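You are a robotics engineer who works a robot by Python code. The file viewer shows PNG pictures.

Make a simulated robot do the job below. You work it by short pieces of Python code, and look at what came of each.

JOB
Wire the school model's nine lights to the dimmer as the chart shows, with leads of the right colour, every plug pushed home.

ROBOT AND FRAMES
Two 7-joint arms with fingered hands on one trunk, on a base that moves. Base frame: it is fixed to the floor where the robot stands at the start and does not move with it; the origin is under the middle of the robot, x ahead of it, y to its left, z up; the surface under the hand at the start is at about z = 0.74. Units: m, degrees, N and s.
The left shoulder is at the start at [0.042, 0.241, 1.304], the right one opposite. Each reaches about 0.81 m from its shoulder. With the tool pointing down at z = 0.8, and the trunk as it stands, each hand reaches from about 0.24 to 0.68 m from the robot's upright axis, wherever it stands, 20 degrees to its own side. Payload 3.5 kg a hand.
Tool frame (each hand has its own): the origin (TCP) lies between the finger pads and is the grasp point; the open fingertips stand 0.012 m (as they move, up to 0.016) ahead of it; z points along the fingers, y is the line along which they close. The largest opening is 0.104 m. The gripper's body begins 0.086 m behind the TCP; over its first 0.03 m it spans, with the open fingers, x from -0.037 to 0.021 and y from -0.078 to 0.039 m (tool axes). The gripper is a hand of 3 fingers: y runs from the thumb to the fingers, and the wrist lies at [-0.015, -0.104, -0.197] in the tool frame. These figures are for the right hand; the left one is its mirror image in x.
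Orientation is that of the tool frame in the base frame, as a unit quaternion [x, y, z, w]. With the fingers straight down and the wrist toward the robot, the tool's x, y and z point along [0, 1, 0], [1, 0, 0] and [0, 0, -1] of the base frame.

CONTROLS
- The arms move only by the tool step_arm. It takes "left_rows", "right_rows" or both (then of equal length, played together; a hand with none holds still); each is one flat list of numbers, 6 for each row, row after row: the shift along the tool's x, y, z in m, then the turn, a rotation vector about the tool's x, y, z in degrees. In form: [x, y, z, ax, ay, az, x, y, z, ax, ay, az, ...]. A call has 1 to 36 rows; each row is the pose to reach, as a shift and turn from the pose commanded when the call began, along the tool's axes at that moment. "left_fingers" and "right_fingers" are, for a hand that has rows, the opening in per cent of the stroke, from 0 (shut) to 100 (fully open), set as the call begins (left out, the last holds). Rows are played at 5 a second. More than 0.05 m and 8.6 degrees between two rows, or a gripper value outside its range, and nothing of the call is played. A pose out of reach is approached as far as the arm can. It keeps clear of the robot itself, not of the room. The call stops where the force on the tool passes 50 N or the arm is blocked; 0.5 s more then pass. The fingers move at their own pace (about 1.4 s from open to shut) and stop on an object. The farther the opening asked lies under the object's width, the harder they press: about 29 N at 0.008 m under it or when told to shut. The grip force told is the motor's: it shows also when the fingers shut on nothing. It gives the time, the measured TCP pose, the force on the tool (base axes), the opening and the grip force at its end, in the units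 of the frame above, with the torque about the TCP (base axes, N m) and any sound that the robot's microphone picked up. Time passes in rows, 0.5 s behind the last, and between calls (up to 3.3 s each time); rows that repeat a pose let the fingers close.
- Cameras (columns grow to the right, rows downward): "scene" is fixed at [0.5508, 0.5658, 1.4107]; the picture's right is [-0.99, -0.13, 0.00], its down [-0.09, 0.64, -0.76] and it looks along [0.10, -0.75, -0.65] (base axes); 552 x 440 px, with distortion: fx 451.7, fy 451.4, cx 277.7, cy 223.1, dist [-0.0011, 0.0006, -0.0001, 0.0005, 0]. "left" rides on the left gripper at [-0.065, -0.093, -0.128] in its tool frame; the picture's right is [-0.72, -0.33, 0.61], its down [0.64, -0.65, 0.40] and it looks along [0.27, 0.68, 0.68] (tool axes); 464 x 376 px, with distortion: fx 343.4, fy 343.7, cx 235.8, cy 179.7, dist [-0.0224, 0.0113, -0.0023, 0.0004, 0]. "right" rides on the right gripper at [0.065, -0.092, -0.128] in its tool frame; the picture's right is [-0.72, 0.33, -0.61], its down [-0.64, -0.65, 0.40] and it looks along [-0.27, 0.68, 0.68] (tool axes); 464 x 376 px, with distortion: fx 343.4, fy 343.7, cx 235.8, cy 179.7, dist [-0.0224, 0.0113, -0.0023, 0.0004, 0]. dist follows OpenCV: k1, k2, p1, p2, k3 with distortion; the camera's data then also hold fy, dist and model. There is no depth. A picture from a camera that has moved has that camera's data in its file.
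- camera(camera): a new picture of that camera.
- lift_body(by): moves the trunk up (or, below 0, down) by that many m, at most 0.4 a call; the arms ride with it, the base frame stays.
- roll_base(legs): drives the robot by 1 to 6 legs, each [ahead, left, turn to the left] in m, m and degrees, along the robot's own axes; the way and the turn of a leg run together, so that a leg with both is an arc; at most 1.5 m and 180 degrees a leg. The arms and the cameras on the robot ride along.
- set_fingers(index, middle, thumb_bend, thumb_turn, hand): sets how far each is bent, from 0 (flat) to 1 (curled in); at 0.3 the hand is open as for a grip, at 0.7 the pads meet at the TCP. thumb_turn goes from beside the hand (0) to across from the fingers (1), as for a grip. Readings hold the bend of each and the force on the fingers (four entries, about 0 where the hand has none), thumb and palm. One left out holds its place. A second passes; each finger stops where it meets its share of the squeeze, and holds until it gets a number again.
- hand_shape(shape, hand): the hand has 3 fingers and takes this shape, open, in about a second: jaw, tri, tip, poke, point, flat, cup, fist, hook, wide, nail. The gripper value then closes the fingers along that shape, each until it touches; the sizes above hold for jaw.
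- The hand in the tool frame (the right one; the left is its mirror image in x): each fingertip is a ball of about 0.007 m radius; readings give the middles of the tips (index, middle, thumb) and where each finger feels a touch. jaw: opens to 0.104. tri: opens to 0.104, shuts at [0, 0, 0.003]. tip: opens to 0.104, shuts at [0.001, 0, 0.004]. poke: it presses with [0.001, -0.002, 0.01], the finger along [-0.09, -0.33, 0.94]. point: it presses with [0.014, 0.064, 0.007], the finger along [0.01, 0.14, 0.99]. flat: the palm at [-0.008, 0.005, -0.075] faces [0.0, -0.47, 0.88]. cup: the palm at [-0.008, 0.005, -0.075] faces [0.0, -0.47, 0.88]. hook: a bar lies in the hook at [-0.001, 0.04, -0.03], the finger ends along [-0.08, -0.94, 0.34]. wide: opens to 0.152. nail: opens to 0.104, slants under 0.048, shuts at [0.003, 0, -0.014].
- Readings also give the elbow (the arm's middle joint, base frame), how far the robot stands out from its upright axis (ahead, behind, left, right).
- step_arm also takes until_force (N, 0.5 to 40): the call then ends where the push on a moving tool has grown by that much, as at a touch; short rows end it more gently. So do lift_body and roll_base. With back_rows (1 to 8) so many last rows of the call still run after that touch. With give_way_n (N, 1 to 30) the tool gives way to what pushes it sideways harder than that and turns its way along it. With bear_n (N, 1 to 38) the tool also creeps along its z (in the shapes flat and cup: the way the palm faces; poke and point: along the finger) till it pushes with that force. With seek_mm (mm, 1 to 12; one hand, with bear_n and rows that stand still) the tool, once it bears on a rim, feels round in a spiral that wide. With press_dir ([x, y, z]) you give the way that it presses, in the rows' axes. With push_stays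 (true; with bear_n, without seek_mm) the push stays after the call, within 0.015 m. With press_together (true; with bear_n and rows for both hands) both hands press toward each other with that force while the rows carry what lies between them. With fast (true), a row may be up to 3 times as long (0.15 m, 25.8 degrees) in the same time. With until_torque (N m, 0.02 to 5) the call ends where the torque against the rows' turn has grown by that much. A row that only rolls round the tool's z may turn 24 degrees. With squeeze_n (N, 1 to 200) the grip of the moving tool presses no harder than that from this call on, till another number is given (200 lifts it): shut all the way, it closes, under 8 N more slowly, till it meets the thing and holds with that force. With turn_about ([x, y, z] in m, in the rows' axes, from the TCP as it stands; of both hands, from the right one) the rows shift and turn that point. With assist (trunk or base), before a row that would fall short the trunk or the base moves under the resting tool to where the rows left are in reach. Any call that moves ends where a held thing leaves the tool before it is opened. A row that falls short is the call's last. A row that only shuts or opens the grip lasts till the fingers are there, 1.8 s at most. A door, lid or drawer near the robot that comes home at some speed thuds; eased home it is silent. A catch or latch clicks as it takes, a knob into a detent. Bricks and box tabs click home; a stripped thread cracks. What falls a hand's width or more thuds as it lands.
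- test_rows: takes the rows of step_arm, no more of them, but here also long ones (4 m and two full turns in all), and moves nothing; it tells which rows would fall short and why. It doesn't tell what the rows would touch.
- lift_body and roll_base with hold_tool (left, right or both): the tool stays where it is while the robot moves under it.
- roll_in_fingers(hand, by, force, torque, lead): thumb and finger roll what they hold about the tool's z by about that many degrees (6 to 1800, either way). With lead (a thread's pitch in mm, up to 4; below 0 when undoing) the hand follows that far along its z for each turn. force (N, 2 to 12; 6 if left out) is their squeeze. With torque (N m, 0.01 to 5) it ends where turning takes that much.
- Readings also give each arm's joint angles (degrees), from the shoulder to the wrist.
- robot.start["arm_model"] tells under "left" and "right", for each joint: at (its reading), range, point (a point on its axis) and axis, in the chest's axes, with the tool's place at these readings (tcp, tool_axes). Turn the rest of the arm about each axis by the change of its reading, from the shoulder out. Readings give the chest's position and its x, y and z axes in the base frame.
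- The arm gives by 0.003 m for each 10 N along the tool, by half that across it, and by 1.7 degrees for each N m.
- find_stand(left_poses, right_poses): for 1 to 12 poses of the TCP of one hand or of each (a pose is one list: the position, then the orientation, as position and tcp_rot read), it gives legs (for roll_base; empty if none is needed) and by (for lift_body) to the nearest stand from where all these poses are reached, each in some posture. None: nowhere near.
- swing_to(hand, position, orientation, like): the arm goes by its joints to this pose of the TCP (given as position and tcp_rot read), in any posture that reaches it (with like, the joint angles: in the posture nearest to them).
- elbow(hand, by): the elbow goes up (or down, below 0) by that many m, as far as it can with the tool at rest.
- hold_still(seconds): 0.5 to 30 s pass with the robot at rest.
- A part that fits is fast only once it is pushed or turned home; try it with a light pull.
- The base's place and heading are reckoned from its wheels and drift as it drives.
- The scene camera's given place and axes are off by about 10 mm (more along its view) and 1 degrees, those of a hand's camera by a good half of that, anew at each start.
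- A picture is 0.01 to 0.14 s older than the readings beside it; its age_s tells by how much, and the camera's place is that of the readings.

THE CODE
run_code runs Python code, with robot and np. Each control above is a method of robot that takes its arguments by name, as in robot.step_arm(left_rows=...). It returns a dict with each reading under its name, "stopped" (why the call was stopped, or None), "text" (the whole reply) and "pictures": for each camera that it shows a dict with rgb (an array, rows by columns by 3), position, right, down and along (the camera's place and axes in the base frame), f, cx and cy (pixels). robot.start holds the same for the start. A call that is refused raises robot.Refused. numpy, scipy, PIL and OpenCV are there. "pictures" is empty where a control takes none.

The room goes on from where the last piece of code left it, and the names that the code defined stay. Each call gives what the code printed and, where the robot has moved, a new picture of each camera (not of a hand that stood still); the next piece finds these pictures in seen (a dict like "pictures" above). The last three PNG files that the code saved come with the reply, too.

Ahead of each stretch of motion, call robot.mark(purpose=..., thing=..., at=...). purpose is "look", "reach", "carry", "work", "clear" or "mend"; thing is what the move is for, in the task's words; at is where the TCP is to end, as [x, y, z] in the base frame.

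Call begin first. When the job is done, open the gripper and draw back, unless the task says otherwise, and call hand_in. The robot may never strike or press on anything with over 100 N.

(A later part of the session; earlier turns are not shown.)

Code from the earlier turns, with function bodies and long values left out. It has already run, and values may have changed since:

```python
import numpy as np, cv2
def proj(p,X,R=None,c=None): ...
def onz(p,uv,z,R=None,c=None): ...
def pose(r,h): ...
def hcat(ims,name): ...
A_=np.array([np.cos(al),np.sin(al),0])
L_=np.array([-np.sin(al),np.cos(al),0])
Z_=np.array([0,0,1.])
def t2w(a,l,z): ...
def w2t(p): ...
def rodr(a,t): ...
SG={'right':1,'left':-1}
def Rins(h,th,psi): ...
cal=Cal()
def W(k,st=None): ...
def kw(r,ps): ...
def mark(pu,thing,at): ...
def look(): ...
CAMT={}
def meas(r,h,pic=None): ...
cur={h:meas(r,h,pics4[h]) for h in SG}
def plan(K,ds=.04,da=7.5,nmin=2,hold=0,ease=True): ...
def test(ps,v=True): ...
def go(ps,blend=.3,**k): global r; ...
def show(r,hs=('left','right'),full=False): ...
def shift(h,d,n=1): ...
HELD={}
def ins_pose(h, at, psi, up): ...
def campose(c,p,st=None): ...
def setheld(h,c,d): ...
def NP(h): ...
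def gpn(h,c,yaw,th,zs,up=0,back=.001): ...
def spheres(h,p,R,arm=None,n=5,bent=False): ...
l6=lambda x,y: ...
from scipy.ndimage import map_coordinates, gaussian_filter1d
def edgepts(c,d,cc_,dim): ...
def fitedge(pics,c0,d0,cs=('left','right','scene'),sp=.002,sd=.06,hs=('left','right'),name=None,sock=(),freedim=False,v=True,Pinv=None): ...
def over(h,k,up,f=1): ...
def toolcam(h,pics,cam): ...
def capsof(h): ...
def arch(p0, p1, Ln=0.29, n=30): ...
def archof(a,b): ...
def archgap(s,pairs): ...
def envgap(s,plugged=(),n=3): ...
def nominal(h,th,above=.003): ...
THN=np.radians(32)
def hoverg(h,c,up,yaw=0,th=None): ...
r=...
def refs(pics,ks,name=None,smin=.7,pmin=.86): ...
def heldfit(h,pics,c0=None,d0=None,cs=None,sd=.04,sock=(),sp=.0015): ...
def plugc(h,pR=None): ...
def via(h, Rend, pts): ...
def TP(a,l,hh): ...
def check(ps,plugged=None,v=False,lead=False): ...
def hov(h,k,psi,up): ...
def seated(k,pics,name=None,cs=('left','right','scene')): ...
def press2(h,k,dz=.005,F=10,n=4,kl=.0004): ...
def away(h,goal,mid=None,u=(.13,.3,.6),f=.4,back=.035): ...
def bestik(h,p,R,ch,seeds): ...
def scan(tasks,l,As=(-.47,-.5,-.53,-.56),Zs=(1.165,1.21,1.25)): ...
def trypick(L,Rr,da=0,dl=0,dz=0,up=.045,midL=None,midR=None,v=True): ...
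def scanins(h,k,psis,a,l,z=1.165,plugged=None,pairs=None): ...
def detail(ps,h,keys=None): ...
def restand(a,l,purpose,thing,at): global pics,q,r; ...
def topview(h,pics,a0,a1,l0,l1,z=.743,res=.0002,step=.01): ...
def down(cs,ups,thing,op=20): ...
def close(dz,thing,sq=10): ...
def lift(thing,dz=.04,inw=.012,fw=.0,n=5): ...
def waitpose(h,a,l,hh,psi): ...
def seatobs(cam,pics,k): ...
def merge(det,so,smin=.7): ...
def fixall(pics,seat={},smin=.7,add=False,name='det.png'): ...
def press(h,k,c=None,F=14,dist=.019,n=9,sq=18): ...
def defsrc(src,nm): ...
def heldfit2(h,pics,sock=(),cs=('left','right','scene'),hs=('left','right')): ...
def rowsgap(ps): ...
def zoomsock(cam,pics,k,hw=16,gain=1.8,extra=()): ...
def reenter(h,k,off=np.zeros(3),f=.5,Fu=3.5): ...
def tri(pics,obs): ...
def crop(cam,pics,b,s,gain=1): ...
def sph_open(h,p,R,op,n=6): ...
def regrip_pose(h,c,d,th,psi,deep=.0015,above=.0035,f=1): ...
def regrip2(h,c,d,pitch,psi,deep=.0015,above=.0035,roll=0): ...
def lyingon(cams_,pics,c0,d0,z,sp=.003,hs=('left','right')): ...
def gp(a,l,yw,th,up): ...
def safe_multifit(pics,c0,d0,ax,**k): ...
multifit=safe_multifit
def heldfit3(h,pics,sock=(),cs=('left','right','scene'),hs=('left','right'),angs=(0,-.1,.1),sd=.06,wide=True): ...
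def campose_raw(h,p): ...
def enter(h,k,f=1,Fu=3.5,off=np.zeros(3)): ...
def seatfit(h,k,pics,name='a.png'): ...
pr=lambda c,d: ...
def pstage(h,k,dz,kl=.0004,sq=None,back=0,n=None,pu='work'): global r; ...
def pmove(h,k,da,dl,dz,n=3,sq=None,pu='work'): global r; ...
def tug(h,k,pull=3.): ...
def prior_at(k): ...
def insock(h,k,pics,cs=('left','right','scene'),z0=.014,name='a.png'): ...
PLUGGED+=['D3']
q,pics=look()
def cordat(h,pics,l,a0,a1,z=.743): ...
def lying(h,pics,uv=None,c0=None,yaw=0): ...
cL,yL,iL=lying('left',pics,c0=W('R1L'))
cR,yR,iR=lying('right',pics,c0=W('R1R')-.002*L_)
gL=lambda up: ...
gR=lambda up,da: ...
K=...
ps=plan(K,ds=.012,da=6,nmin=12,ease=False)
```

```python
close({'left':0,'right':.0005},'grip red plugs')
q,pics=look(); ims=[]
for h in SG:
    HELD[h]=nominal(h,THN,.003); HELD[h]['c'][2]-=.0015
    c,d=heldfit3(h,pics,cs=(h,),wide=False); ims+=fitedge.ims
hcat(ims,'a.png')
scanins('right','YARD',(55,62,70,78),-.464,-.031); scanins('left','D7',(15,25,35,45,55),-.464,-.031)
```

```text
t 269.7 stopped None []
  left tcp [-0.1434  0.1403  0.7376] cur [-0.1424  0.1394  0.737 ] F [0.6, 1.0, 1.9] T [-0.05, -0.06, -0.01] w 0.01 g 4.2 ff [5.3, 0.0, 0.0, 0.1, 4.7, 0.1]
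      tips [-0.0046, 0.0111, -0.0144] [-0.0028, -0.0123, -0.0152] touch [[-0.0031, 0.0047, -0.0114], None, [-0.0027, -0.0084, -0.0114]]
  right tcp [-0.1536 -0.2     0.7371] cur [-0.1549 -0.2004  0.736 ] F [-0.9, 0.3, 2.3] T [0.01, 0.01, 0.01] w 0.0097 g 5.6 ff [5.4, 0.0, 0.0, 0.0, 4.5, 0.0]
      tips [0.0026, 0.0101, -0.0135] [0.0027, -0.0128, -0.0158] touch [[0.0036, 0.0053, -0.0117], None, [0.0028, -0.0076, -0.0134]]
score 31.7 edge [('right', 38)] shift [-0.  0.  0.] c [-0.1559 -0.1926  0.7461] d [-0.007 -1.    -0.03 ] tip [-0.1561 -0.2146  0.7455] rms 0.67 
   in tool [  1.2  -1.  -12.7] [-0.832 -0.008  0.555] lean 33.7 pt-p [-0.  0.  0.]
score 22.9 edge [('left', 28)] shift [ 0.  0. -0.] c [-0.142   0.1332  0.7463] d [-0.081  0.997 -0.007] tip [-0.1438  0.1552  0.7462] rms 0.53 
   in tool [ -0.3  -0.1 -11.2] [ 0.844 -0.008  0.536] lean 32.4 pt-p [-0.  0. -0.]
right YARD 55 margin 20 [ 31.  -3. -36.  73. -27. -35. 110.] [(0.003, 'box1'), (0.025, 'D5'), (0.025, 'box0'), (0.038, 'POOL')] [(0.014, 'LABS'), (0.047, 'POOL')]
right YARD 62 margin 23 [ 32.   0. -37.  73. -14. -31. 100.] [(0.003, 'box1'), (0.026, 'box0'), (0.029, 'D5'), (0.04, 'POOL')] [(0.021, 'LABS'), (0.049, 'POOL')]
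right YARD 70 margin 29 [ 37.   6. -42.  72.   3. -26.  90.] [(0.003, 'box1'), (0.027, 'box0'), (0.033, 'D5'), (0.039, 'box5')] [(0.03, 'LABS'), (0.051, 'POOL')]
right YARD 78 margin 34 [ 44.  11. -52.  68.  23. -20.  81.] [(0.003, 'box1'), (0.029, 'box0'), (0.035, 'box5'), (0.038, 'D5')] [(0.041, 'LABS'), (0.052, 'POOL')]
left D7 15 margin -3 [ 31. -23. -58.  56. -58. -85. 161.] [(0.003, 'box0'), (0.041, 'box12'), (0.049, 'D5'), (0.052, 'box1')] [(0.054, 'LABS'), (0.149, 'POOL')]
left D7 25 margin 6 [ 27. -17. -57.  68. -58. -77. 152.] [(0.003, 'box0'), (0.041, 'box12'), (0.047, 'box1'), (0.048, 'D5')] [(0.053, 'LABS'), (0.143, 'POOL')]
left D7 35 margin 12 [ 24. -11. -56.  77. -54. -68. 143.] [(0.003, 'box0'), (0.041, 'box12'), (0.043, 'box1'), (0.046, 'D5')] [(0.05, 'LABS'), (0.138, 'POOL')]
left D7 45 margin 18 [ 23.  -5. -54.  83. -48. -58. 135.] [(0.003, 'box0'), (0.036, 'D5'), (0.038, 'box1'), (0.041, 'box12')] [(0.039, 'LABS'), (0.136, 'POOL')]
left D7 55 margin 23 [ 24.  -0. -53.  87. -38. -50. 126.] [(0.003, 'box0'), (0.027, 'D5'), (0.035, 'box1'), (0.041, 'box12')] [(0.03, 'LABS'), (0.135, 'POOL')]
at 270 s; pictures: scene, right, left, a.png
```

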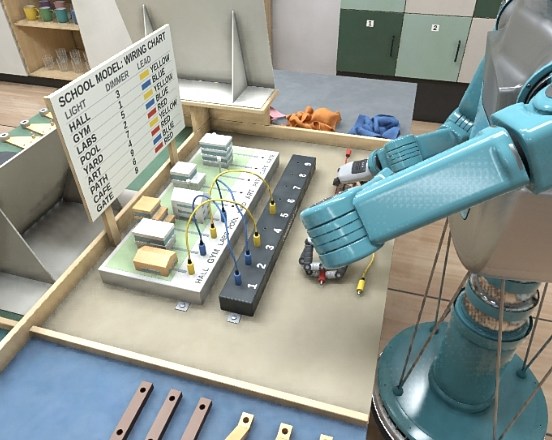

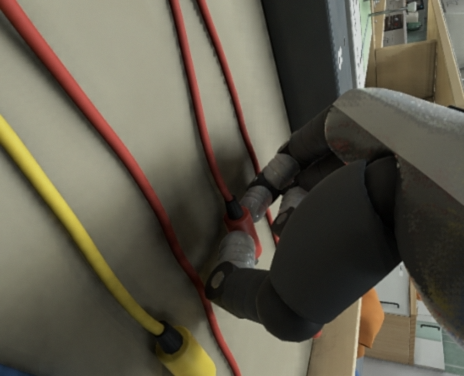

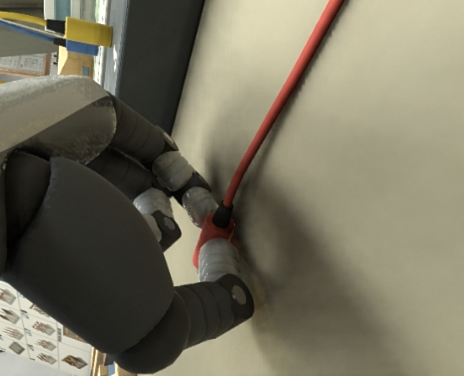

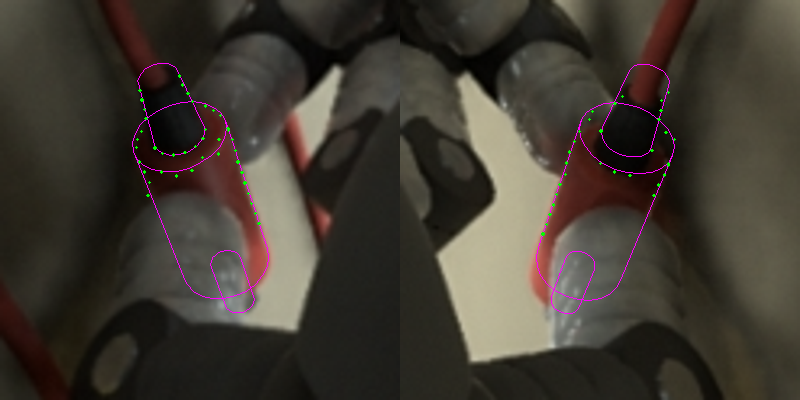

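```python
cR,RR=hov('right','YARD',66,.010); cL,RL=waitpose('left',-.088,.035,.105,20)
c0L=plugc('left',cur['left']); c0R=plugc('right',cur['right'])
K={'right':via('right',RR,[(.12,c0R+.03*Z_+.004*L_,0),(.38,TP(-.085,-.195,.045),.33),(.64,TP(.025,-.125,.07),.77),(.86,TP(.085,-.03,.052),1),(1,cR,1)]),
   'left':via('left',RL,[(.12,c0L+.03*Z_-.004*L_,0),(.38,TP(-.13,.085,.04),.33),(.64,TP(-.112,.055,.08),.77),(1,cL,1)])}
ps=plan(K,ds=.04,da=8); check(ps,v=True); test(ps)
```

```text
29 rows; hand gap [0.041 0.04  0.038 0.037 0.035 0.037 0.038 0.039 0.039 0.042 0.046 0.053 0.061 0.069 0.077 0.086 0.096 0.104 0.107 0.108 0.102 0.1   0.1   0.097 0.088 0.08
 0.074 0.069 0.066] joint margin -50.7
    right env [((0.004, 0), 'box12'), ((0.022, 28), 'box1'), ((0.036, 28), 'D5')] arch [((0.034, 28), 'LABS'), ((0.046, 28), 'POOL')]
    left env [((0.005, 0), 'box12'), ((0.047, 0), 'box0'), ((0.082, 3), 'D3')] arch [((0.085, 8), 'HALL'), ((0.092, 28), 'LABS')]
    boot spread [0.276 0.275 0.273 0.271 0.269 0.268 0.265 0.26  0.255 0.25  0.246 0.243 0.238 0.231 0.224 0.218 0.214 0.211 0.206 0.201 0.198 0.197 0.197 0.198 0.199 0.2
 0.201 0.202 0.202]
29 rows: left hand would fall short: row 16, 17, 18, 19, 20, 21, 22, 23, 24, 25, 26, 27, 28, 29 (row 16: joint 6, 7 at its end (1 is at the shoulder); short by 0.007 m and 6.0 degrees; another posture of the arm reaches the last pose; with assist the robot looks for a place from which the rows are in reach)
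left fingertips at the last pose, as now bent (base frame): [[0.605, -0.153, 0.886], [0.564, -0.148, 0.895], [0.592, -0.173, 0.886]]
right fingertips at the last pose, as now bent (base frame): [[0.789, -0.231, 0.814], [0.756, -0.257, 0.824], [0.768, -0.221, 0.814]]
at 270 s; pictures: scene
```

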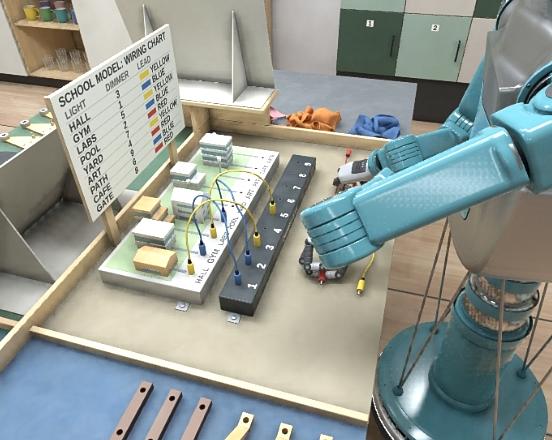

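```python
def tshort(ps):
    t=robot.test_rows(**kw(None,ps))['text']; return [x[:260] for x in t.split('\n') if 'fingertips' not in x]
def carryK(psiw,wl=.035,wa=-.088,wh=.105):
    cL,RL=waitpose('left',wa,wl,wh,psiw)
    return {'right':via('right',RR,[(.12,c0R+.03*Z_+.004*L_,0),(.38,TP(-.085,-.195,.045),.33),(.64,TP(.025,-.125,.07),.77),(.86,TP(.085,-.03,.052),1),(1,cR,1)]),
   'left':via('left',RL,[(.12,c0L+.03*Z_-.004*L_,0),(.38,TP(-.13,.085,.04),.33),(.64,TP(wa-.02,wl+.02,wh-.025),.77),(1,cL,1)])}
for psiw,psi7 in[(40,35),(50,45),(55,55),(62,50)]:
    ps=plan(carryK(psiw),ds=.04,da=8); L=ps['left']
    e=ins_pose('left',W('D7'),psi7,-.012); m=ins_pose('left',TP(-.05,-.07,.05),psi7,0)
    print(psiw,psi7,len(L),tshort({'left':L+[m,ins_pose('left',W('D7'),psi7,.012),e]}))
```

```text
40 35 27 ['left hand would fall short: row 28, 29, 30 (row 28: the arm would meet the other arm; short by 0.02 m and 1.0 degrees; the last pose is in reach with the trunk moved by -0.1 m; with assist the robot looks for a place from which the rows are in reach)']
50 45 26 ['left hand would fall short: row 28, 29 (row 28: the arm would meet the other arm; short by 0.028 m and 0.0 degrees; another posture of the arm reaches the last pose; with assist the robot looks for a place from which the rows are in reach)']
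55 55 26 ['every row is in reach']
62 50 25 ['every row is in reach']
at 270 s; pictures: scene
```

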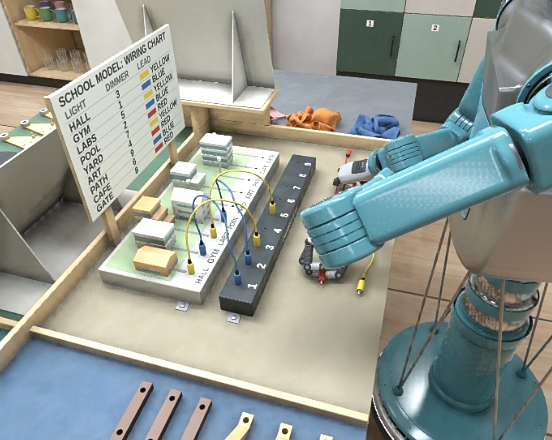

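```python
ps=plan(carryK(45,.02,-.09,.10),ds=.04,da=8); check(ps,v=True)
if test(ps):
    mark('carry','red lead to YARD',ps['right'][-1][0]); go(ps); show(r,full=True)
    q,pics=look(); cal.lying=[k for k in cal.lying if not k.startswith('R1')]; cal.used=list(PLUGGED)+['YARD']
    so=fixall(pics,{'right':['POOL','LABS'],'left':['D5','POOL']},add=False)
    hcat([o['im'] for c in so for o in so[c].values() if o],'a.png')
```

```text
27 rows; hand gap [0.041 0.04  0.038 0.036 0.036 0.04  0.043 0.046 0.05  0.057 0.065 0.077 0.087 0.097 0.108 0.12  0.128 0.131 0.132 0.12  0.108 0.098 0.088 0.08  0.073 0.069
 0.066] joint margin 1.7
    right env [((0.004, 0), 'box12'), ((0.022, 26), 'box1'), ((0.036, 26), 'D5')] arch [((0.034, 26), 'LABS'), ((0.046, 26), 'POOL')]
    left env [((0.005, 0), 'box12'), ((0.047, 0), 'box0'), ((0.082, 3), 'D3')] arch [((0.078, 25), 'LABS'), ((0.083, 8), 'HALL')]
    boot spread [0.276 0.275 0.273 0.271 0.269 0.267 0.263 0.259 0.253 0.248 0.243 0.236 0.226 0.215 0.206 0.201 0.198 0.193 0.19  0.189 0.19  0.192 0.194 0.196 0.198 0.199
 0.2  ]
27 rows: every row is in reach
t 275.7 stopped None []
  left tcp [-0.0845  0.0149  0.8704] cur [-0.0838  0.0149  0.8707] F [1.0, 0.9, 0.3] T [0.0, -0.02, 0.02] w 0.0077 g 4.3 ff [4.1, 0.0, 0.1, 0.0, 4.0, 0.1]
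      tips [-0.0037, 0.0107, -0.0124] [-0.0028, -0.0127, -0.0151] touch [[-0.0031, 0.0049, -0.0108], None, [-0.0031, -0.0072, -0.013]]
      q [45.5, 31.7, -87.2, 130.4, -27.3, -93.3, 151.8] elbow [-0.284  0.341  0.945]
  right tcp [0.1027 0.0074 0.803 ] cur [0.1018 0.0072 0.8029] F [-0.9, 0.9, -0.4] T [0.0, 0.05, 0.03] w 0.0075 g 4.5 ff [3.9, 0.0, 0.0, 0.0, 3.9, 0.0]
      tips [0.0026, 0.0101, -0.0135] [0.0024, -0.0132, -0.0148] touch [[0.0032, 0.0049, -0.0127], None, [0.003, -0.0087, -0.0132]]
      q [32.4, 0.1, -33.5, 76.7, -2.3, -32.1, 85.5] elbow [-0.304 -0.252  0.894]
right POOL off [1.5 2.9] d [ 0.021  0.015 -1.   ]
right LABS off [2.1 3.4] d [-0.007 -0.002 -1.   ]
left D5 off [1.  3.5] d [-0.003  0.007 -1.   ]
left POOL off [-0.   2.8] d [ 0.006  0.007 -1.   ]
left ['ART', 'D4', 'D6', 'D7', 'D5', 'POOL'] [-1.7 -2.7  0.7]
right ['POOL', 'LABS'] [-0.9 -1.9 -0.8]
at 276 s; pictures: scene, right, left, det.png, a.png
```

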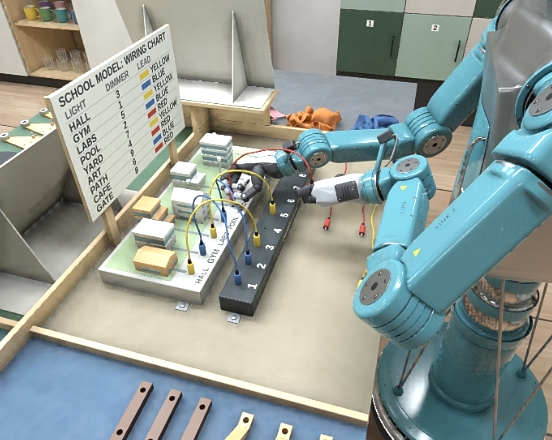

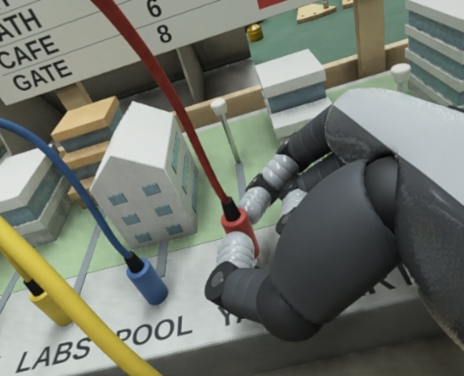

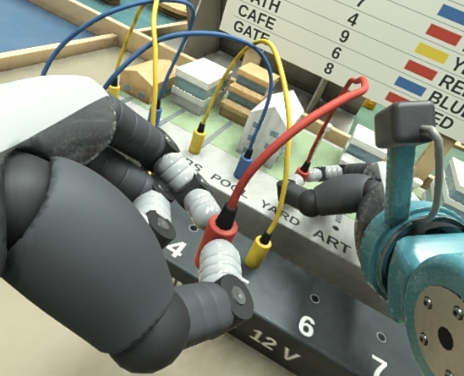

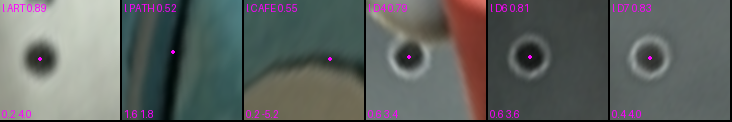

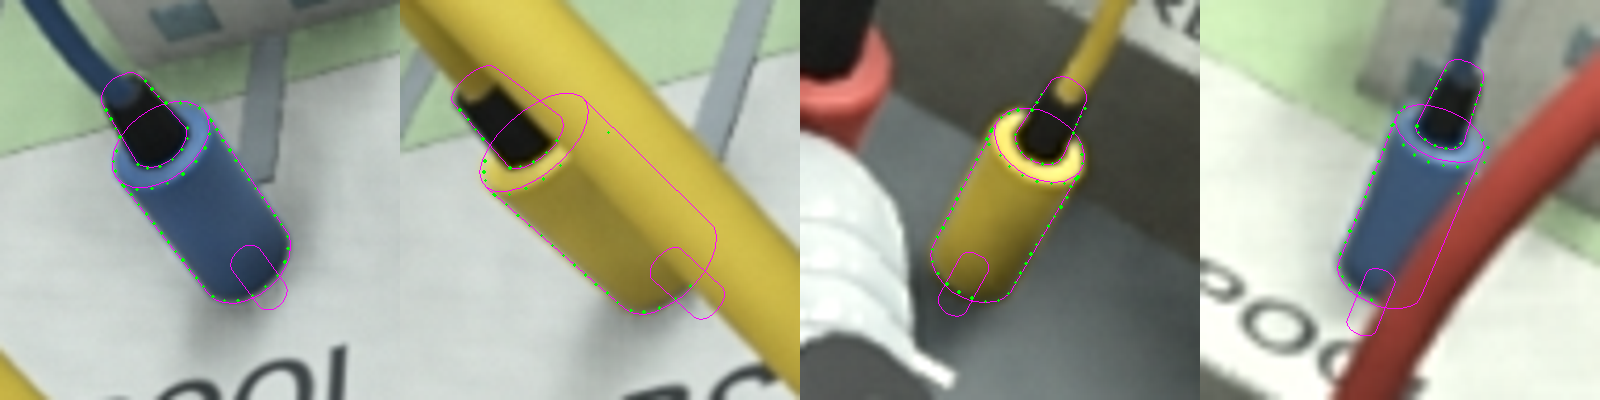

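```python
for cam in pics: pics[cam].pop('fix',None)
so=fixall(pics,{'right':['POOL'],'left':['D5','POOL','LABS']},add=True,name=None)
c2,d2=heldfit3('right',pics,sock=['YARD']); im1=list(fitedge.ims); print(w2t(W('YARD')))
c,d=heldfit3('left',pics,wide=False); hcat(im1+fitedge.ims,'a.png')
```

```text
right POOL off [1.5 2.9] d [ 0.021  0.015 -1.   ]
left D5 off [1.  3.5] d [-0.003  0.007 -1.   ]
left POOL off [-0.   2.8] d [ 0.006  0.007 -1.   ]
left LABS off [1.3 3.5] d [-0.001  0.01  -1.   ]
T [ 0.686  -0.2086 -0.1386] [('left', array([ 0.56, -0.24]), array([0.23, 0.25])), ('right', array([-0.19,  0.11]), array([0., 0.]))]
left ['ART', 'D4', 'D6', 'D7', 'D5', 'POOL', 'LABS'] [ 0.  -0.1  0.4]
right ['POOL'] [-0.   0.1  0. ]
score 89.0 edge [('left', 36), ('right', 42), ('scene', 25)] shift [ 0.  0. -0.] c [ 0.098  -0.0003  0.8074] d [-0.012 -0.002 -1.   ] tip [ 0.0977 -0.0003  0.7854] rms 0.49 
   in tool [ 1.1 -0.3 -6.6] [-0.851 -0.011  0.525] lean 31.7 pt-p [ 0.  -0.1  0. ]
[0.0972 0.0001 0.7786]
score 31.1 edge [('left', 30), ('scene', 8)] shift [ 0.  0. -0.] c [-0.0902  0.0169  0.8757] d [-0.014  0.007 -1.   ] tip [-0.0905  0.017   0.8537] rms 0.47 
   in tool [-0.5  0.2 -8.7] [ 0.856 -0.005  0.516] lean 31.1 pt-p [-0.4 -0.  -0.1]
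at 276 s; pictures: a.png
```

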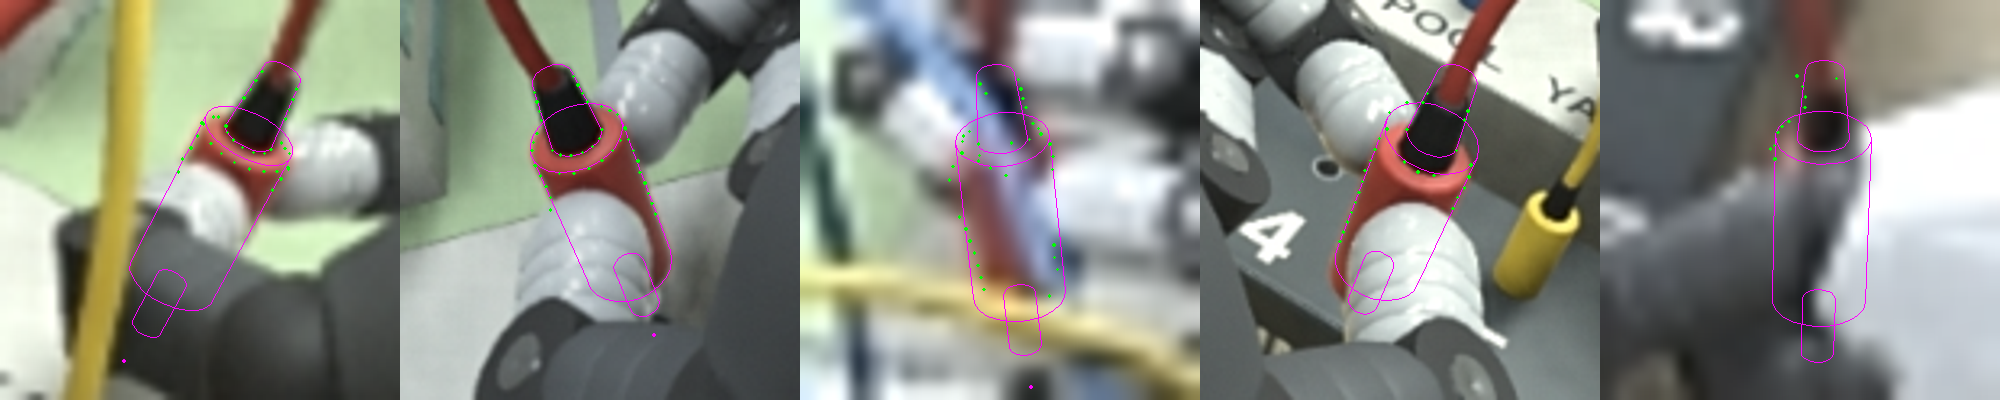

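```python
ims=[]; rays={}
for cam in('left','right'):
    c_,d_=multifit(pics,c2,d2,cur['right'][1][:,1],cs=(cam,),angs=(0,),offs=[a*Z_+b*A_ for a in(0,-.002,.002) for b in(0,-.002,.002)],sd=.02,sock=['YARD']); ims+=fitedge.ims
    rays[cam]=proj(pics[cam],(c_-.013*d_)[None],*campose(cam,pics[cam]))[0]
top=tri(pics,rays); print(rays,w2t(top),[ (proj(pics[k],top[None],*campose(k,pics[k]))[0]-rays[k]).round(2) for k in rays])
hcat(ims+[crop('left',pics,(285,150,325,190),10)],'a.png')
```

```text
score 32.6 edge [('left', 35)] shift [-0. -0. -0.] c [ 0.0984 -0.0005  0.8064] d [-0.026 -0.004 -1.   ] tip [ 0.0978 -0.0006  0.7844] rms 0.34 
score 39.2 edge [('right', 42)] shift [ 0.1  0.  -0.2] c [ 0.0974 -0.0004  0.8078] d [-0.028 -0.006 -1.   ] tip [ 0.0968 -0.0005  0.7858] rms 0.38 
{'left': array([303.2209, 170.1402]), 'right': array([232.7313, 215.9014])} [ 0.0992 -0.0002  0.8193] [array([-0.13, -0.24]), array([0.53, 0.17])]
at 276 s; pictures: a.png
```

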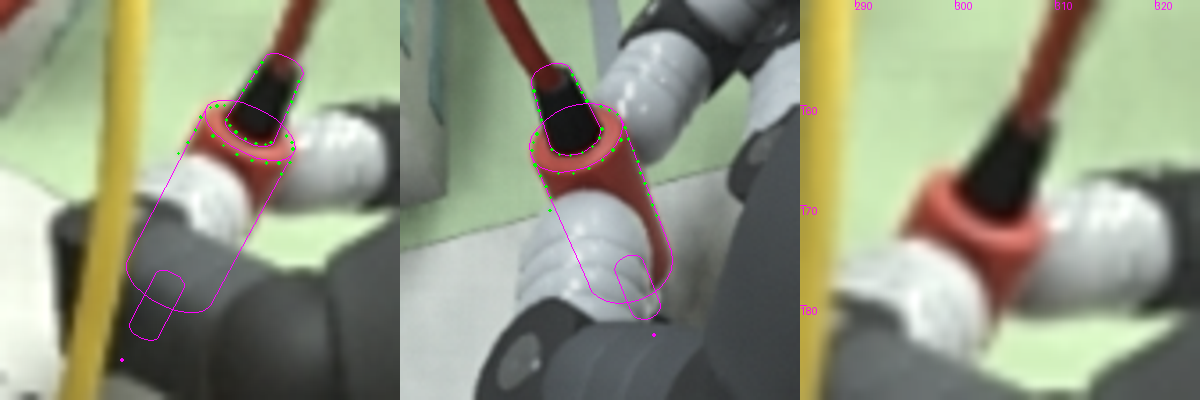

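```python
setheld('right',t2w(.0984,-.0003,.807),d2)
enter('right','YARD')
q,pics=look(); so=fixall(pics,{'right':['POOL'],'left':['D5','POOL','LABS']},name=None)
c2,d2=heldfit3('right',pics,sock=['YARD'],wide=False,cs=('left','right')); hcat(fitedge.ims+[zoomsock('right',pics,'YARD',16,1.1,extra=[c2+.022*d2]).resize((400,400))],'a.png')
```

```text
t 277.9 stopped stopped in row 7 (right hand): the force on the tool changed by as much as was asked; the commanded pose now lies on the row's line, as far along as the tool got []
  right tcp [0.1004 0.0042 0.7931] cur [0.0995 0.0045 0.7931] F [0.2, 0.2, 1.5] T [-0.04, -0.01, 0.03] w 0.0077 g 8.7 ff [7.4, 0.1, 0.0, 0.1, 7.3, 0.0]
      tips [0.0026, 0.0101, -0.0135] [0.0024, -0.0132, -0.0148] touch [[0.0014, 0.0059, -0.0097], None, [0.0023, -0.0078, -0.0107]]
tip rel socket [ 0.4 -0.2 -3.4]
right POOL off [-1.9  1.5] d [ 0.023  0.018 -1.   ]
left D5 off [-0.3  0.2] d [-0.003  0.007 -1.   ]
left POOL off [-1.2 -0.3] d [ 0.009  0.008 -1.   ]
left LABS off [-0.1  0.4] d [-0.002  0.008 -1.   ]
left ['D4', 'D6', 'D7', 'D5', 'POOL', 'LABS'] [ 0.1 -0.2  0.4]
right ['POOL'] [ 1.1 -1.7  0.3]
score 68.7 edge [('left', 36), ('right', 44)] shift [ 0.  0. -0.] c [ 0.0971 -0.0002  0.7983] d [ 0.032  0.038 -0.999] tip [0.0978 0.0006 0.7763] rms 0.54 
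   in tool [ 1.6 -0.3 -7.2] [-0.824  0.003  0.566] lean 34.5 pt-p [-0.2  1.8 -0.9]
at 278 s; pictures: scene, right, a.png
```

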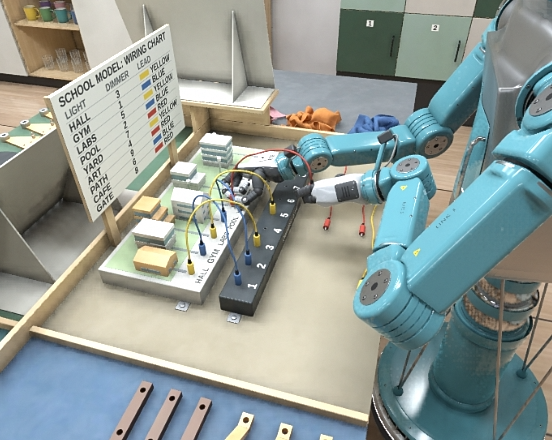

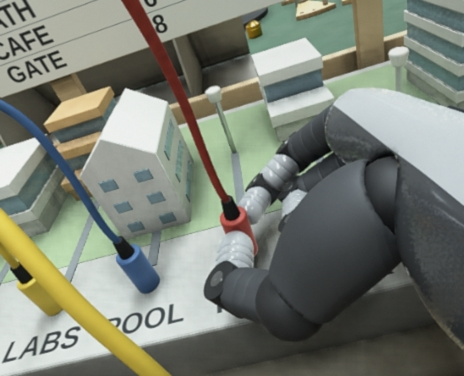

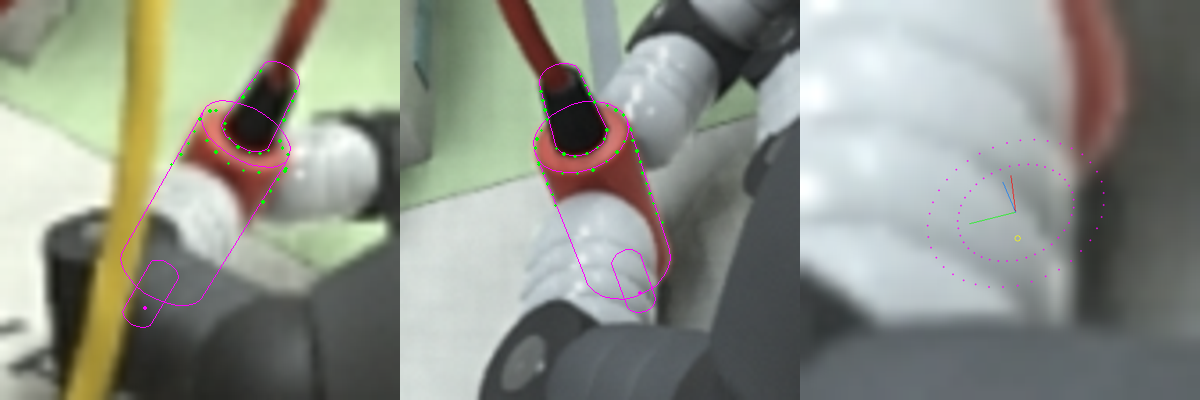

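```python
def home(h,k,refs,cs,back=.0005,d1=.008):
    global q,pics
    ok=pstage(h,k,d1,sq=15,back=back)
    for it in range(2):
        q,pics=look(); fixall(pics,refs,name=None)
        c,d=insock(h,k,pics,cs=cs,z0=.014 if ok or it else .017)
        proud=c[2]-W(k)[2]-.0128; Fz=r[h+'_ft_force'][2]
        if ok or it==1: break
        off=np.clip((w2t(c)-w2t(W(k)))[:2],-.0016,.0016); off*=(np.linalg.norm(off)>.0005)
        ok=pmove(h,k,-off[0],-off[1],float(np.clip(proud+(13.5-Fz)/1750+.0005,.004,.0095)),n=4,sq=19)
    return ok,c,d
ok,c2,d2=home('right','YARD',{'right':['POOL'],'left':['D5','POOL','LABS']},('left','right'),back=0)
```

```text
stage None False F [ 1.1 -0.6  6.6] tcp [0.0995 0.0054 0.79  ] g 14.9 [14.2, 0.0] [[-0.0001, 0.0052, -0.0089], None, [0.0004, -0.008, -0.0097]]
right POOL off [0.4 0.7] d [ 0.019  0.015 -1.   ]
left D5 off [-0.3  0.2] d [-0.002  0.007 -1.   ]
left POOL off [-1.3 -0.3] d [ 0.007  0.008 -1.   ]
left LABS off [-0.2  0.4] d [-0.002  0.009 -1.   ]
left ['D4', 'D6', 'D5', 'POOL', 'LABS'] [ 0.1 -0.2  0.2]
right ['POOL'] [-0.1 -0.4 -0.3]
score 75.0 edge [('left', 42), ('right', 46)] shift [-0. -0.  0.] c [0.0967 0.0004 0.7965] d [ 0.022 -0.014 -1.   ] tip [0.0972 0.0001 0.7745] rms 0.59 
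    proud mm 5.0 off [-0.5  0.3]
  stage None True F [ 1.9 -2.6  8.5] tcp [0.1003 0.0043 0.7811] g 18.6 [19.1, 0.1] [[-0.0001, 0.0047, -0.0085], None, [0.0015, -0.0078, -0.0085]]
right POOL off [1.2 0.1] d [ 0.022  0.017 -1.   ]
left D5 off [-0.3  0.2] d [-0.002  0.007 -1.   ]
left POOL off [-1.2 -0.3] d [ 0.007  0.008 -1.   ]
left LABS off [-0.2  0.4] d [-0.001  0.009 -1.   ]
left ['D4', 'D6', 'D5', 'POOL', 'LABS'] [ 0.2 -0.2  0.2]
right ['POOL'] [-0.6  0.2 -0.4]
score 77.3 edge [('left', 41), ('right', 49)] shift [ 0.  0. -0.] c [0.0978 0.0015 0.7924] d [-0.043 -0.068 -0.997] tip [0.0968 0.     0.7704] rms 0.57 
    proud mm 0.9 off [0.6 1.4]
at 280 s; pictures: scene, right, a.png
```

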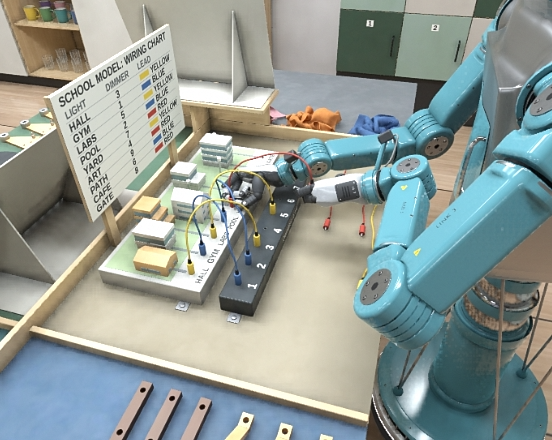

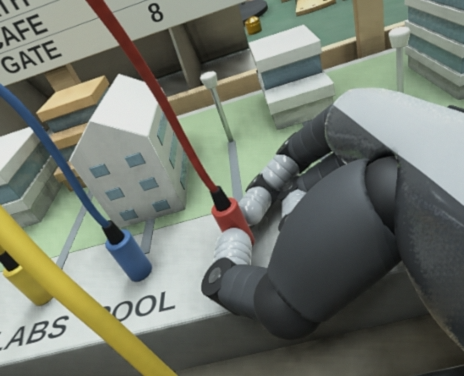

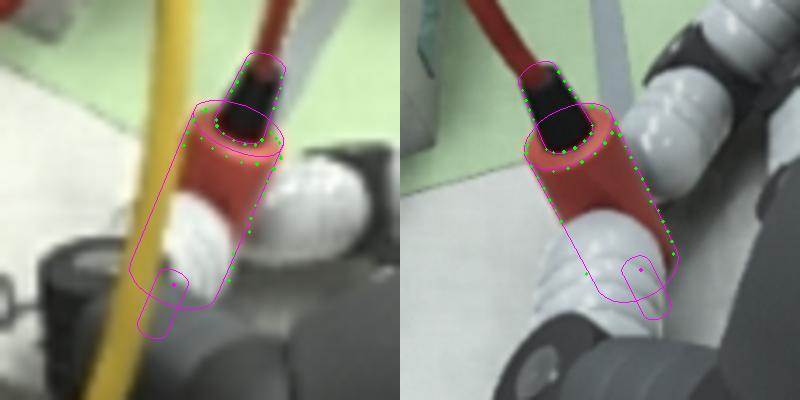

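```python
tug('right','YARD',4.5)
PLUGGED+=['YARD']; cal.used=list(PLUGGED)+['D7']
q,pics=look(); fixall(pics,{'right':['POOL'],'left':['D5','POOL','LABS']},name=None)
insock('right','YARD',pics,cs=('left','right'))
c,d=heldfit3('left',pics,cs=('left',)); hcat(fitedge.ims,'b.png')
setheld('left',c,d)
p,R=cur['right']; Rw=Rins('right',np.radians(38),np.radians(62)); 
for (wa,wl,wz,psi) in[(-.02,-.27,.85,45),(-.04,-.29,.85,45)]:
    wp=t2w(wa,wl,wz); cD,RD=hov('left','D7',psi,.010)
    K={'right':[(.14,p-.002*Z_,R),(.32,p-.035*R[:,2],R),(.75,wp,Rw),(1,wp,Rw)],
       'left':[(.35,*cur['left'])]+via('left',RD,[(.66,TP(-.065,-.065,.09),.6),(.84,TP(-.012,-.108,.06),1),(1,cD,1)])}
    ps=plan(K,ds=.04,da=8,nmin=21,ease=False); check(ps,v=True); test(ps)
```

```text
tug F [1.1 0.3 1.7] None []
right POOL off [0.2 1.5] d [ 0.011  0.012 -1.   ]
left D5 off [-0.3  0.2] d [-0.001  0.005 -1.   ]
left POOL off [-1.3 -0.4] d [ 0.005  0.007 -1.   ]
left LABS off [-0.2  0.3] d [-0.     0.009 -1.   ]
left ['D4', 'D6', 'D5', 'POOL', 'LABS'] [ 0.1 -0.2  0.3]
right ['POOL'] [ 0.1 -1.1 -0.4]
score 71.2 edge [('left', 37), ('right', 45)] shift [ 0. -0. -0.] c [0.0975 0.0015 0.7913] d [-0.019 -0.093 -0.995] tip [ 0.0971 -0.0005  0.7694] rms 0.52 
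    proud mm -0.2 off [0.3 1.4]
score 37.8 edge [('left', 43)] shift [ 0.1  0.  -0. ] c [-0.0919  0.0166  0.8744] d [-0.022  0.008 -1.   ] tip [-0.0924  0.0167  0.8524] rms 0.49 
   in tool [ 1.2 -1.2 -8.8] [ 0.859 -0.01   0.511] lean 30.7 pt-p [-0.4 -0.1  0.1]
23 rows; hand gap [0.061 0.061 0.061 0.061 0.064 0.069 0.076 0.081 0.09  0.1   0.112 0.127 0.135 0.139 0.143 0.143 0.134 0.121 0.115 0.114 0.115 0.116 0.118] joint margin 13.3
    right env [((-0.001, 0), 'YARD'), ((0.001, 1), 'box1'), ((0.023, 0), 'box0')] arch [((0.027, 1), 'LABS'), ((0.054, 0), 'POOL')]
    left env [((0.026, 22), 'box0'), ((0.042, 22), 'D5'), ((0.05, 22), 'box1')] arch [((0.04, 22), 'LABS'), ((0.089, 0), 'HALL')]
    boot spread [0.21  0.21  0.21  0.209 0.205 0.201 0.196 0.192 0.188 0.182 0.178 0.177 0.18  0.185 0.19  0.192 0.185 0.172 0.165 0.164 0.164 0.165 0.167]
23 rows: every row is in reach
25 rows; hand gap [0.061 0.061 0.061 0.061 0.063 0.067 0.072 0.078 0.084 0.093 0.102 0.116 0.133 0.139 0.146 0.153 0.159 0.156 0.146 0.139 0.136 0.136 0.137 0.138 0.14 ] joint margin 13.3
    right env [((-0.001, 0), 'YARD'), ((0.001, 1), 'box1'), ((0.023, 1), 'box0')] arch [((0.027, 1), 'LABS'), ((0.054, 0), 'POOL')]
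    left env [((0.026, 24), 'box0'), ((0.042, 24), 'D5'), ((0.05, 24), 'box1')] arch [((0.04, 24), 'LABS'), ((0.089, 0), 'HALL')]
    boot spread [0.21  0.21  0.21  0.209 0.207 0.203 0.199 0.195 0.191 0.186 0.18  0.178 0.178 0.183 0.191 0.2   0.207 0.207 0.198 0.19  0.187 0.186 0.187 0.188 0.189]
25 rows: every row is in reach
at 282 s; pictures: scene, a.png, b.png
```

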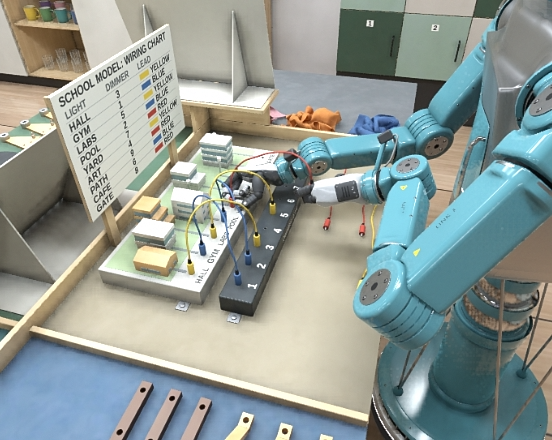

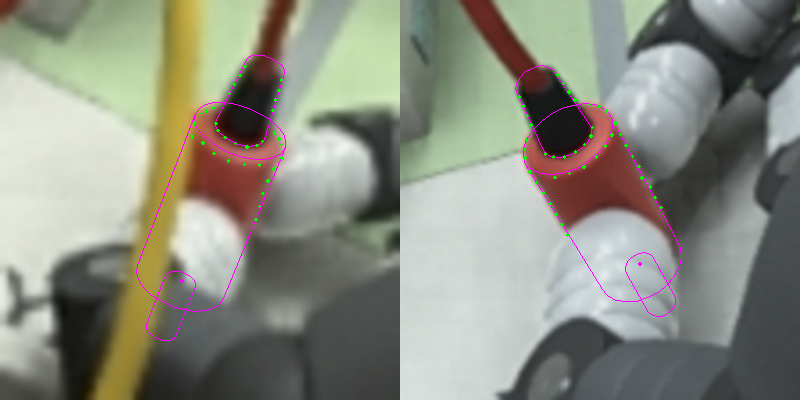

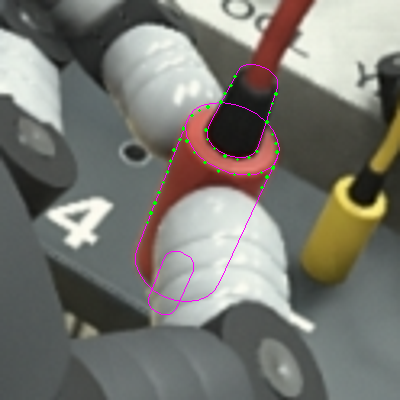

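```python
def tug(h,k,pull=3.5):
    Fz=r[h+'_ft_force'][2]; dz=max(0,Fz)/1650+.007; n=int(np.ceil(dz/.0022))
    ps={h:shift(h,dz*Z_,n)}
    mark('work',f'light pull on plug in {k}',ps[h][-1][0])
    go(ps,blend=0,until_force=float(max(0,Fz)+pull)); Fv=np.array(r[h+'_ft_force']); print('tug F',np.round([Fv@A_,Fv@L_,Fv[2]],1),(r['stopped'] or '')[:70],[l for l in r['text'].split('\n') if 'heard' in l])
    return bool(r['stopped'] and 'force' in r['stopped']) or Fv[2]<-2.5
held=tug('right','YARD')
p,R=cur['right']; wp=t2w(-.02,-.27,.85); cD,RD=hov('left','D7',45,.010)
K={'right':[(.14,p,R),(.32,p-.035*R[:,2],R),(.75,wp,Rw),(1,wp,Rw)],
   'left':[(.35,*cur['left'])]+via('left',RD,[(.66,TP(-.065,-.065,.09),.6),(.84,TP(-.012,-.108,.06),1),(1,cD,1)])}
ps=plan(K,ds=.04,da=8,nmin=21,ease=False)
if held and test(ps):
    mark('carry','red plug to dimmer 7',ps['left'][-1][0]); go(ps,right_fingers=19); show(r,full=True)
    q,pics=look(); so=fixall(pics,{'left':['YARD'],'right':['YARD']},name='det.png')
    insock('right','YARD',pics,name='b.png')
    c,d=heldfit3('left',pics,sock=['D7']); hcat(fitedge.ims,'a.png'); print(w2t(W('D7')))
```

```text
tug F [ 0.3 -0.4  0.8] stopped in row 4 (right hand): the force on the tool changed by as muc []
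23 rows: every row is in reach
t 288.7 stopped None []
  left tcp [ 0.0061 -0.1178  0.8071] cur [ 0.0065 -0.1172  0.8071] F [0.6, 0.4, -0.8] T [0.01, -0.03, 0.03] w 0.0073 g 4.7 ff [4.1, 0.0, 0.1, 0.0, 4.2, 0.1]
      tips [-0.0035, 0.0103, -0.014] [-0.0032, -0.014, -0.0148] touch [[-0.0012, 0.004, -0.0109], None, [-0.003, -0.0077, -0.013]]
      q [46.6, 4.8, -82.8, 87.7, -28.6, -76.8, 155.7] elbow [-0.26   0.204  0.924]
  right tcp [-0.0192 -0.2705  0.8481] cur [-0.0198 -0.2701  0.8494] F [0.3, 1.3, 0.2] T [0.0, -0.02, 0.0] w 0.0203 g 0.0 ff [0.1, 0.0, 0.0, 0.1, 0.0, 0.0]
      tips [0.0015, 0.0182, -0.0134] [0.0015, -0.0177, -0.0158] touch None
      q [2.9, 47.8, -13.7, 120.1, 25.1, -36.3, 86.4] elbow [-0.439 -0.494  0.956]
left YARD off [0.5 3.9] d [-0.046  0.139 -0.989]
left ['ART', 'PATH', 'CAFE', 'GATE', 'YARD'] [ 2.8 -0.2 -0.3]
right ['PATH', 'CAFE', 'GATE', 'D8', 'D9'] [-0.  -0.5 -0.4]
score 70.2 edge [('left', 39), ('scene', 37)] shift [ 0.  0. -0.] c [0.0971 0.0009 0.7916] d [ 0.006 -0.047 -0.999] tip [ 0.0972 -0.0001  0.7696] rms 0.35 
    proud mm 0.2 off [-0.1  0.8]
score 39.8 edge [('left', 45), ('scene', 0)] shift [ 0.1  0.  -0.1] c [ 0.001  -0.1125  0.81  ] d [ 0.01  -0.023 -1.   ] tip [ 0.0012 -0.113   0.788 ] rms 0.38 
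   in tool [ 1.2 -0.5 -7.7] [ 0.848 -0.019  0.53 ] lean 32.0 pt-p [-0.7  2.1  1.7]
[-0.     -0.112   0.7786]
at 289 s; pictures: scene, right, left, det.png, b.png, a.png
```

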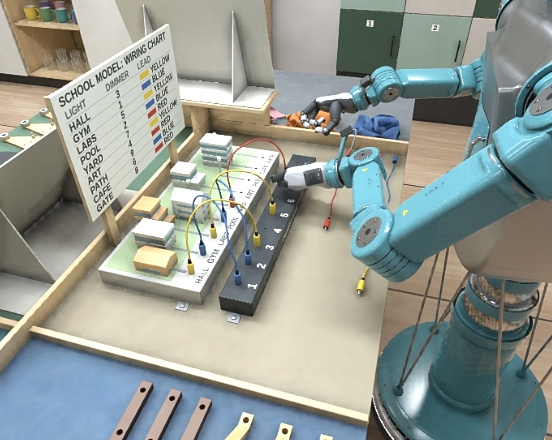

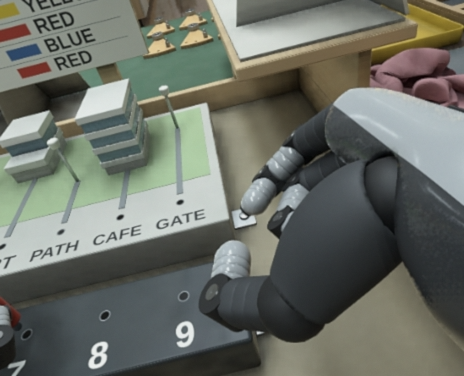

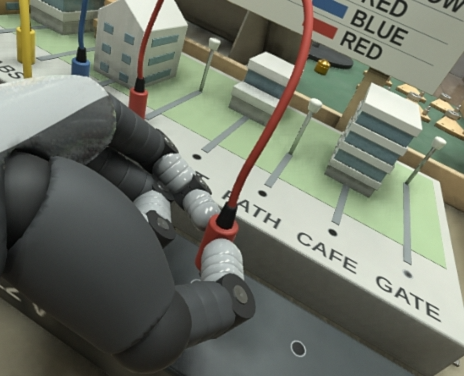

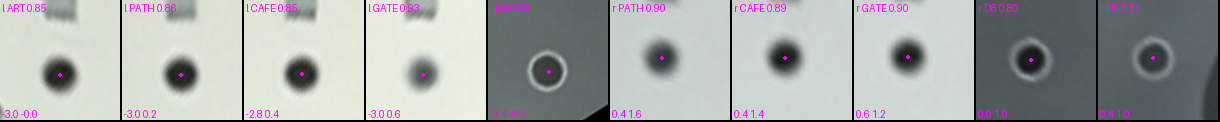

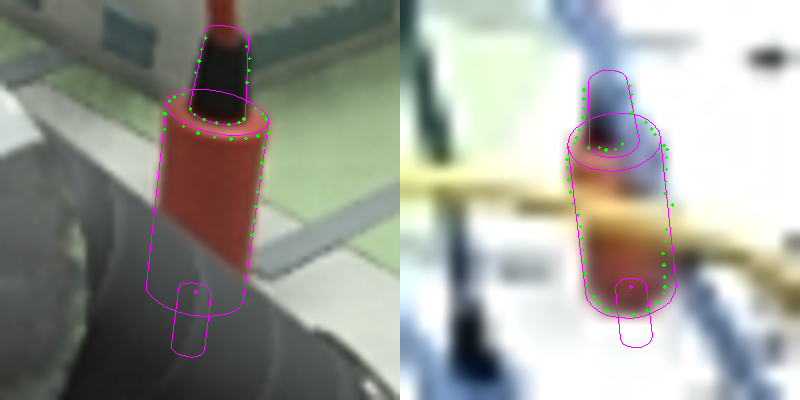

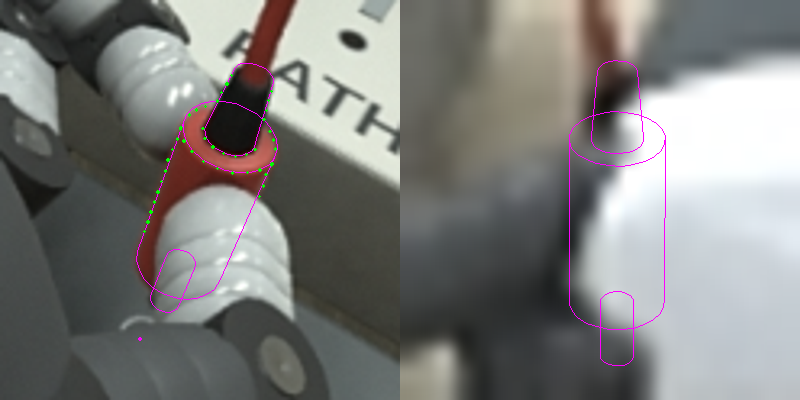

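```python
setheld('left',c+.0003*A_,d)
enter('left','D7')
q,pics=look(); so=fixall(pics,{},name=None,smin=.58)
c,d=heldfit3('left',pics,sock=['D7'],wide=False); hcat(fitedge.ims+[zoomsock('left',pics,'D7',16,1.4,extra=[c+.022*d]).resize((400,400))],'a.png')
```

```text
t 291.1 stopped stopped in row 8 (left hand): the force on the tool changed by as much as was asked; the commanded pose now lies on the row's line, as far along as the tool got []
  left tcp [ 0.0058 -0.1163  0.7938] cur [ 0.0054 -0.1166  0.7938] F [-0.7, -0.8, 0.1] T [0.0, 0.0, 0.02] w 0.0073 g 7.6 ff [6.9, 0.0, 0.1, 0.1, 7.4, 0.0]
      tips [-0.0035, 0.0103, -0.014] [-0.0032, -0.014, -0.0148] touch [[-0.0016, 0.0035, -0.0103], None, [-0.001, -0.0079, -0.0109]]
tip rel socket [ 0.3  0.  -3.8]
left ['ART', 'PATH', 'CAFE', 'GATE'] [ 1.4 -0.2 -0.7]
right ['PATH', 'CAFE', 'GATE', 'D8', 'D9'] [ 0.2 -0.4 -0.6]
score 59.8 edge [('left', 45), ('right', 22), ('scene', 0)] shift [-0. -0.  0.] c [-0.0003 -0.1118  0.7976] d [ 0.02  -0.015 -1.   ] tip [ 0.0001 -0.1121  0.7756] rms 0.36 
   in tool [ 0.7 -0.5 -8.3] [ 0.838 -0.017  0.545] lean 33.0 pt-p [0.1 1.  1.2]
at 291 s; pictures: scene, left, a.png
```

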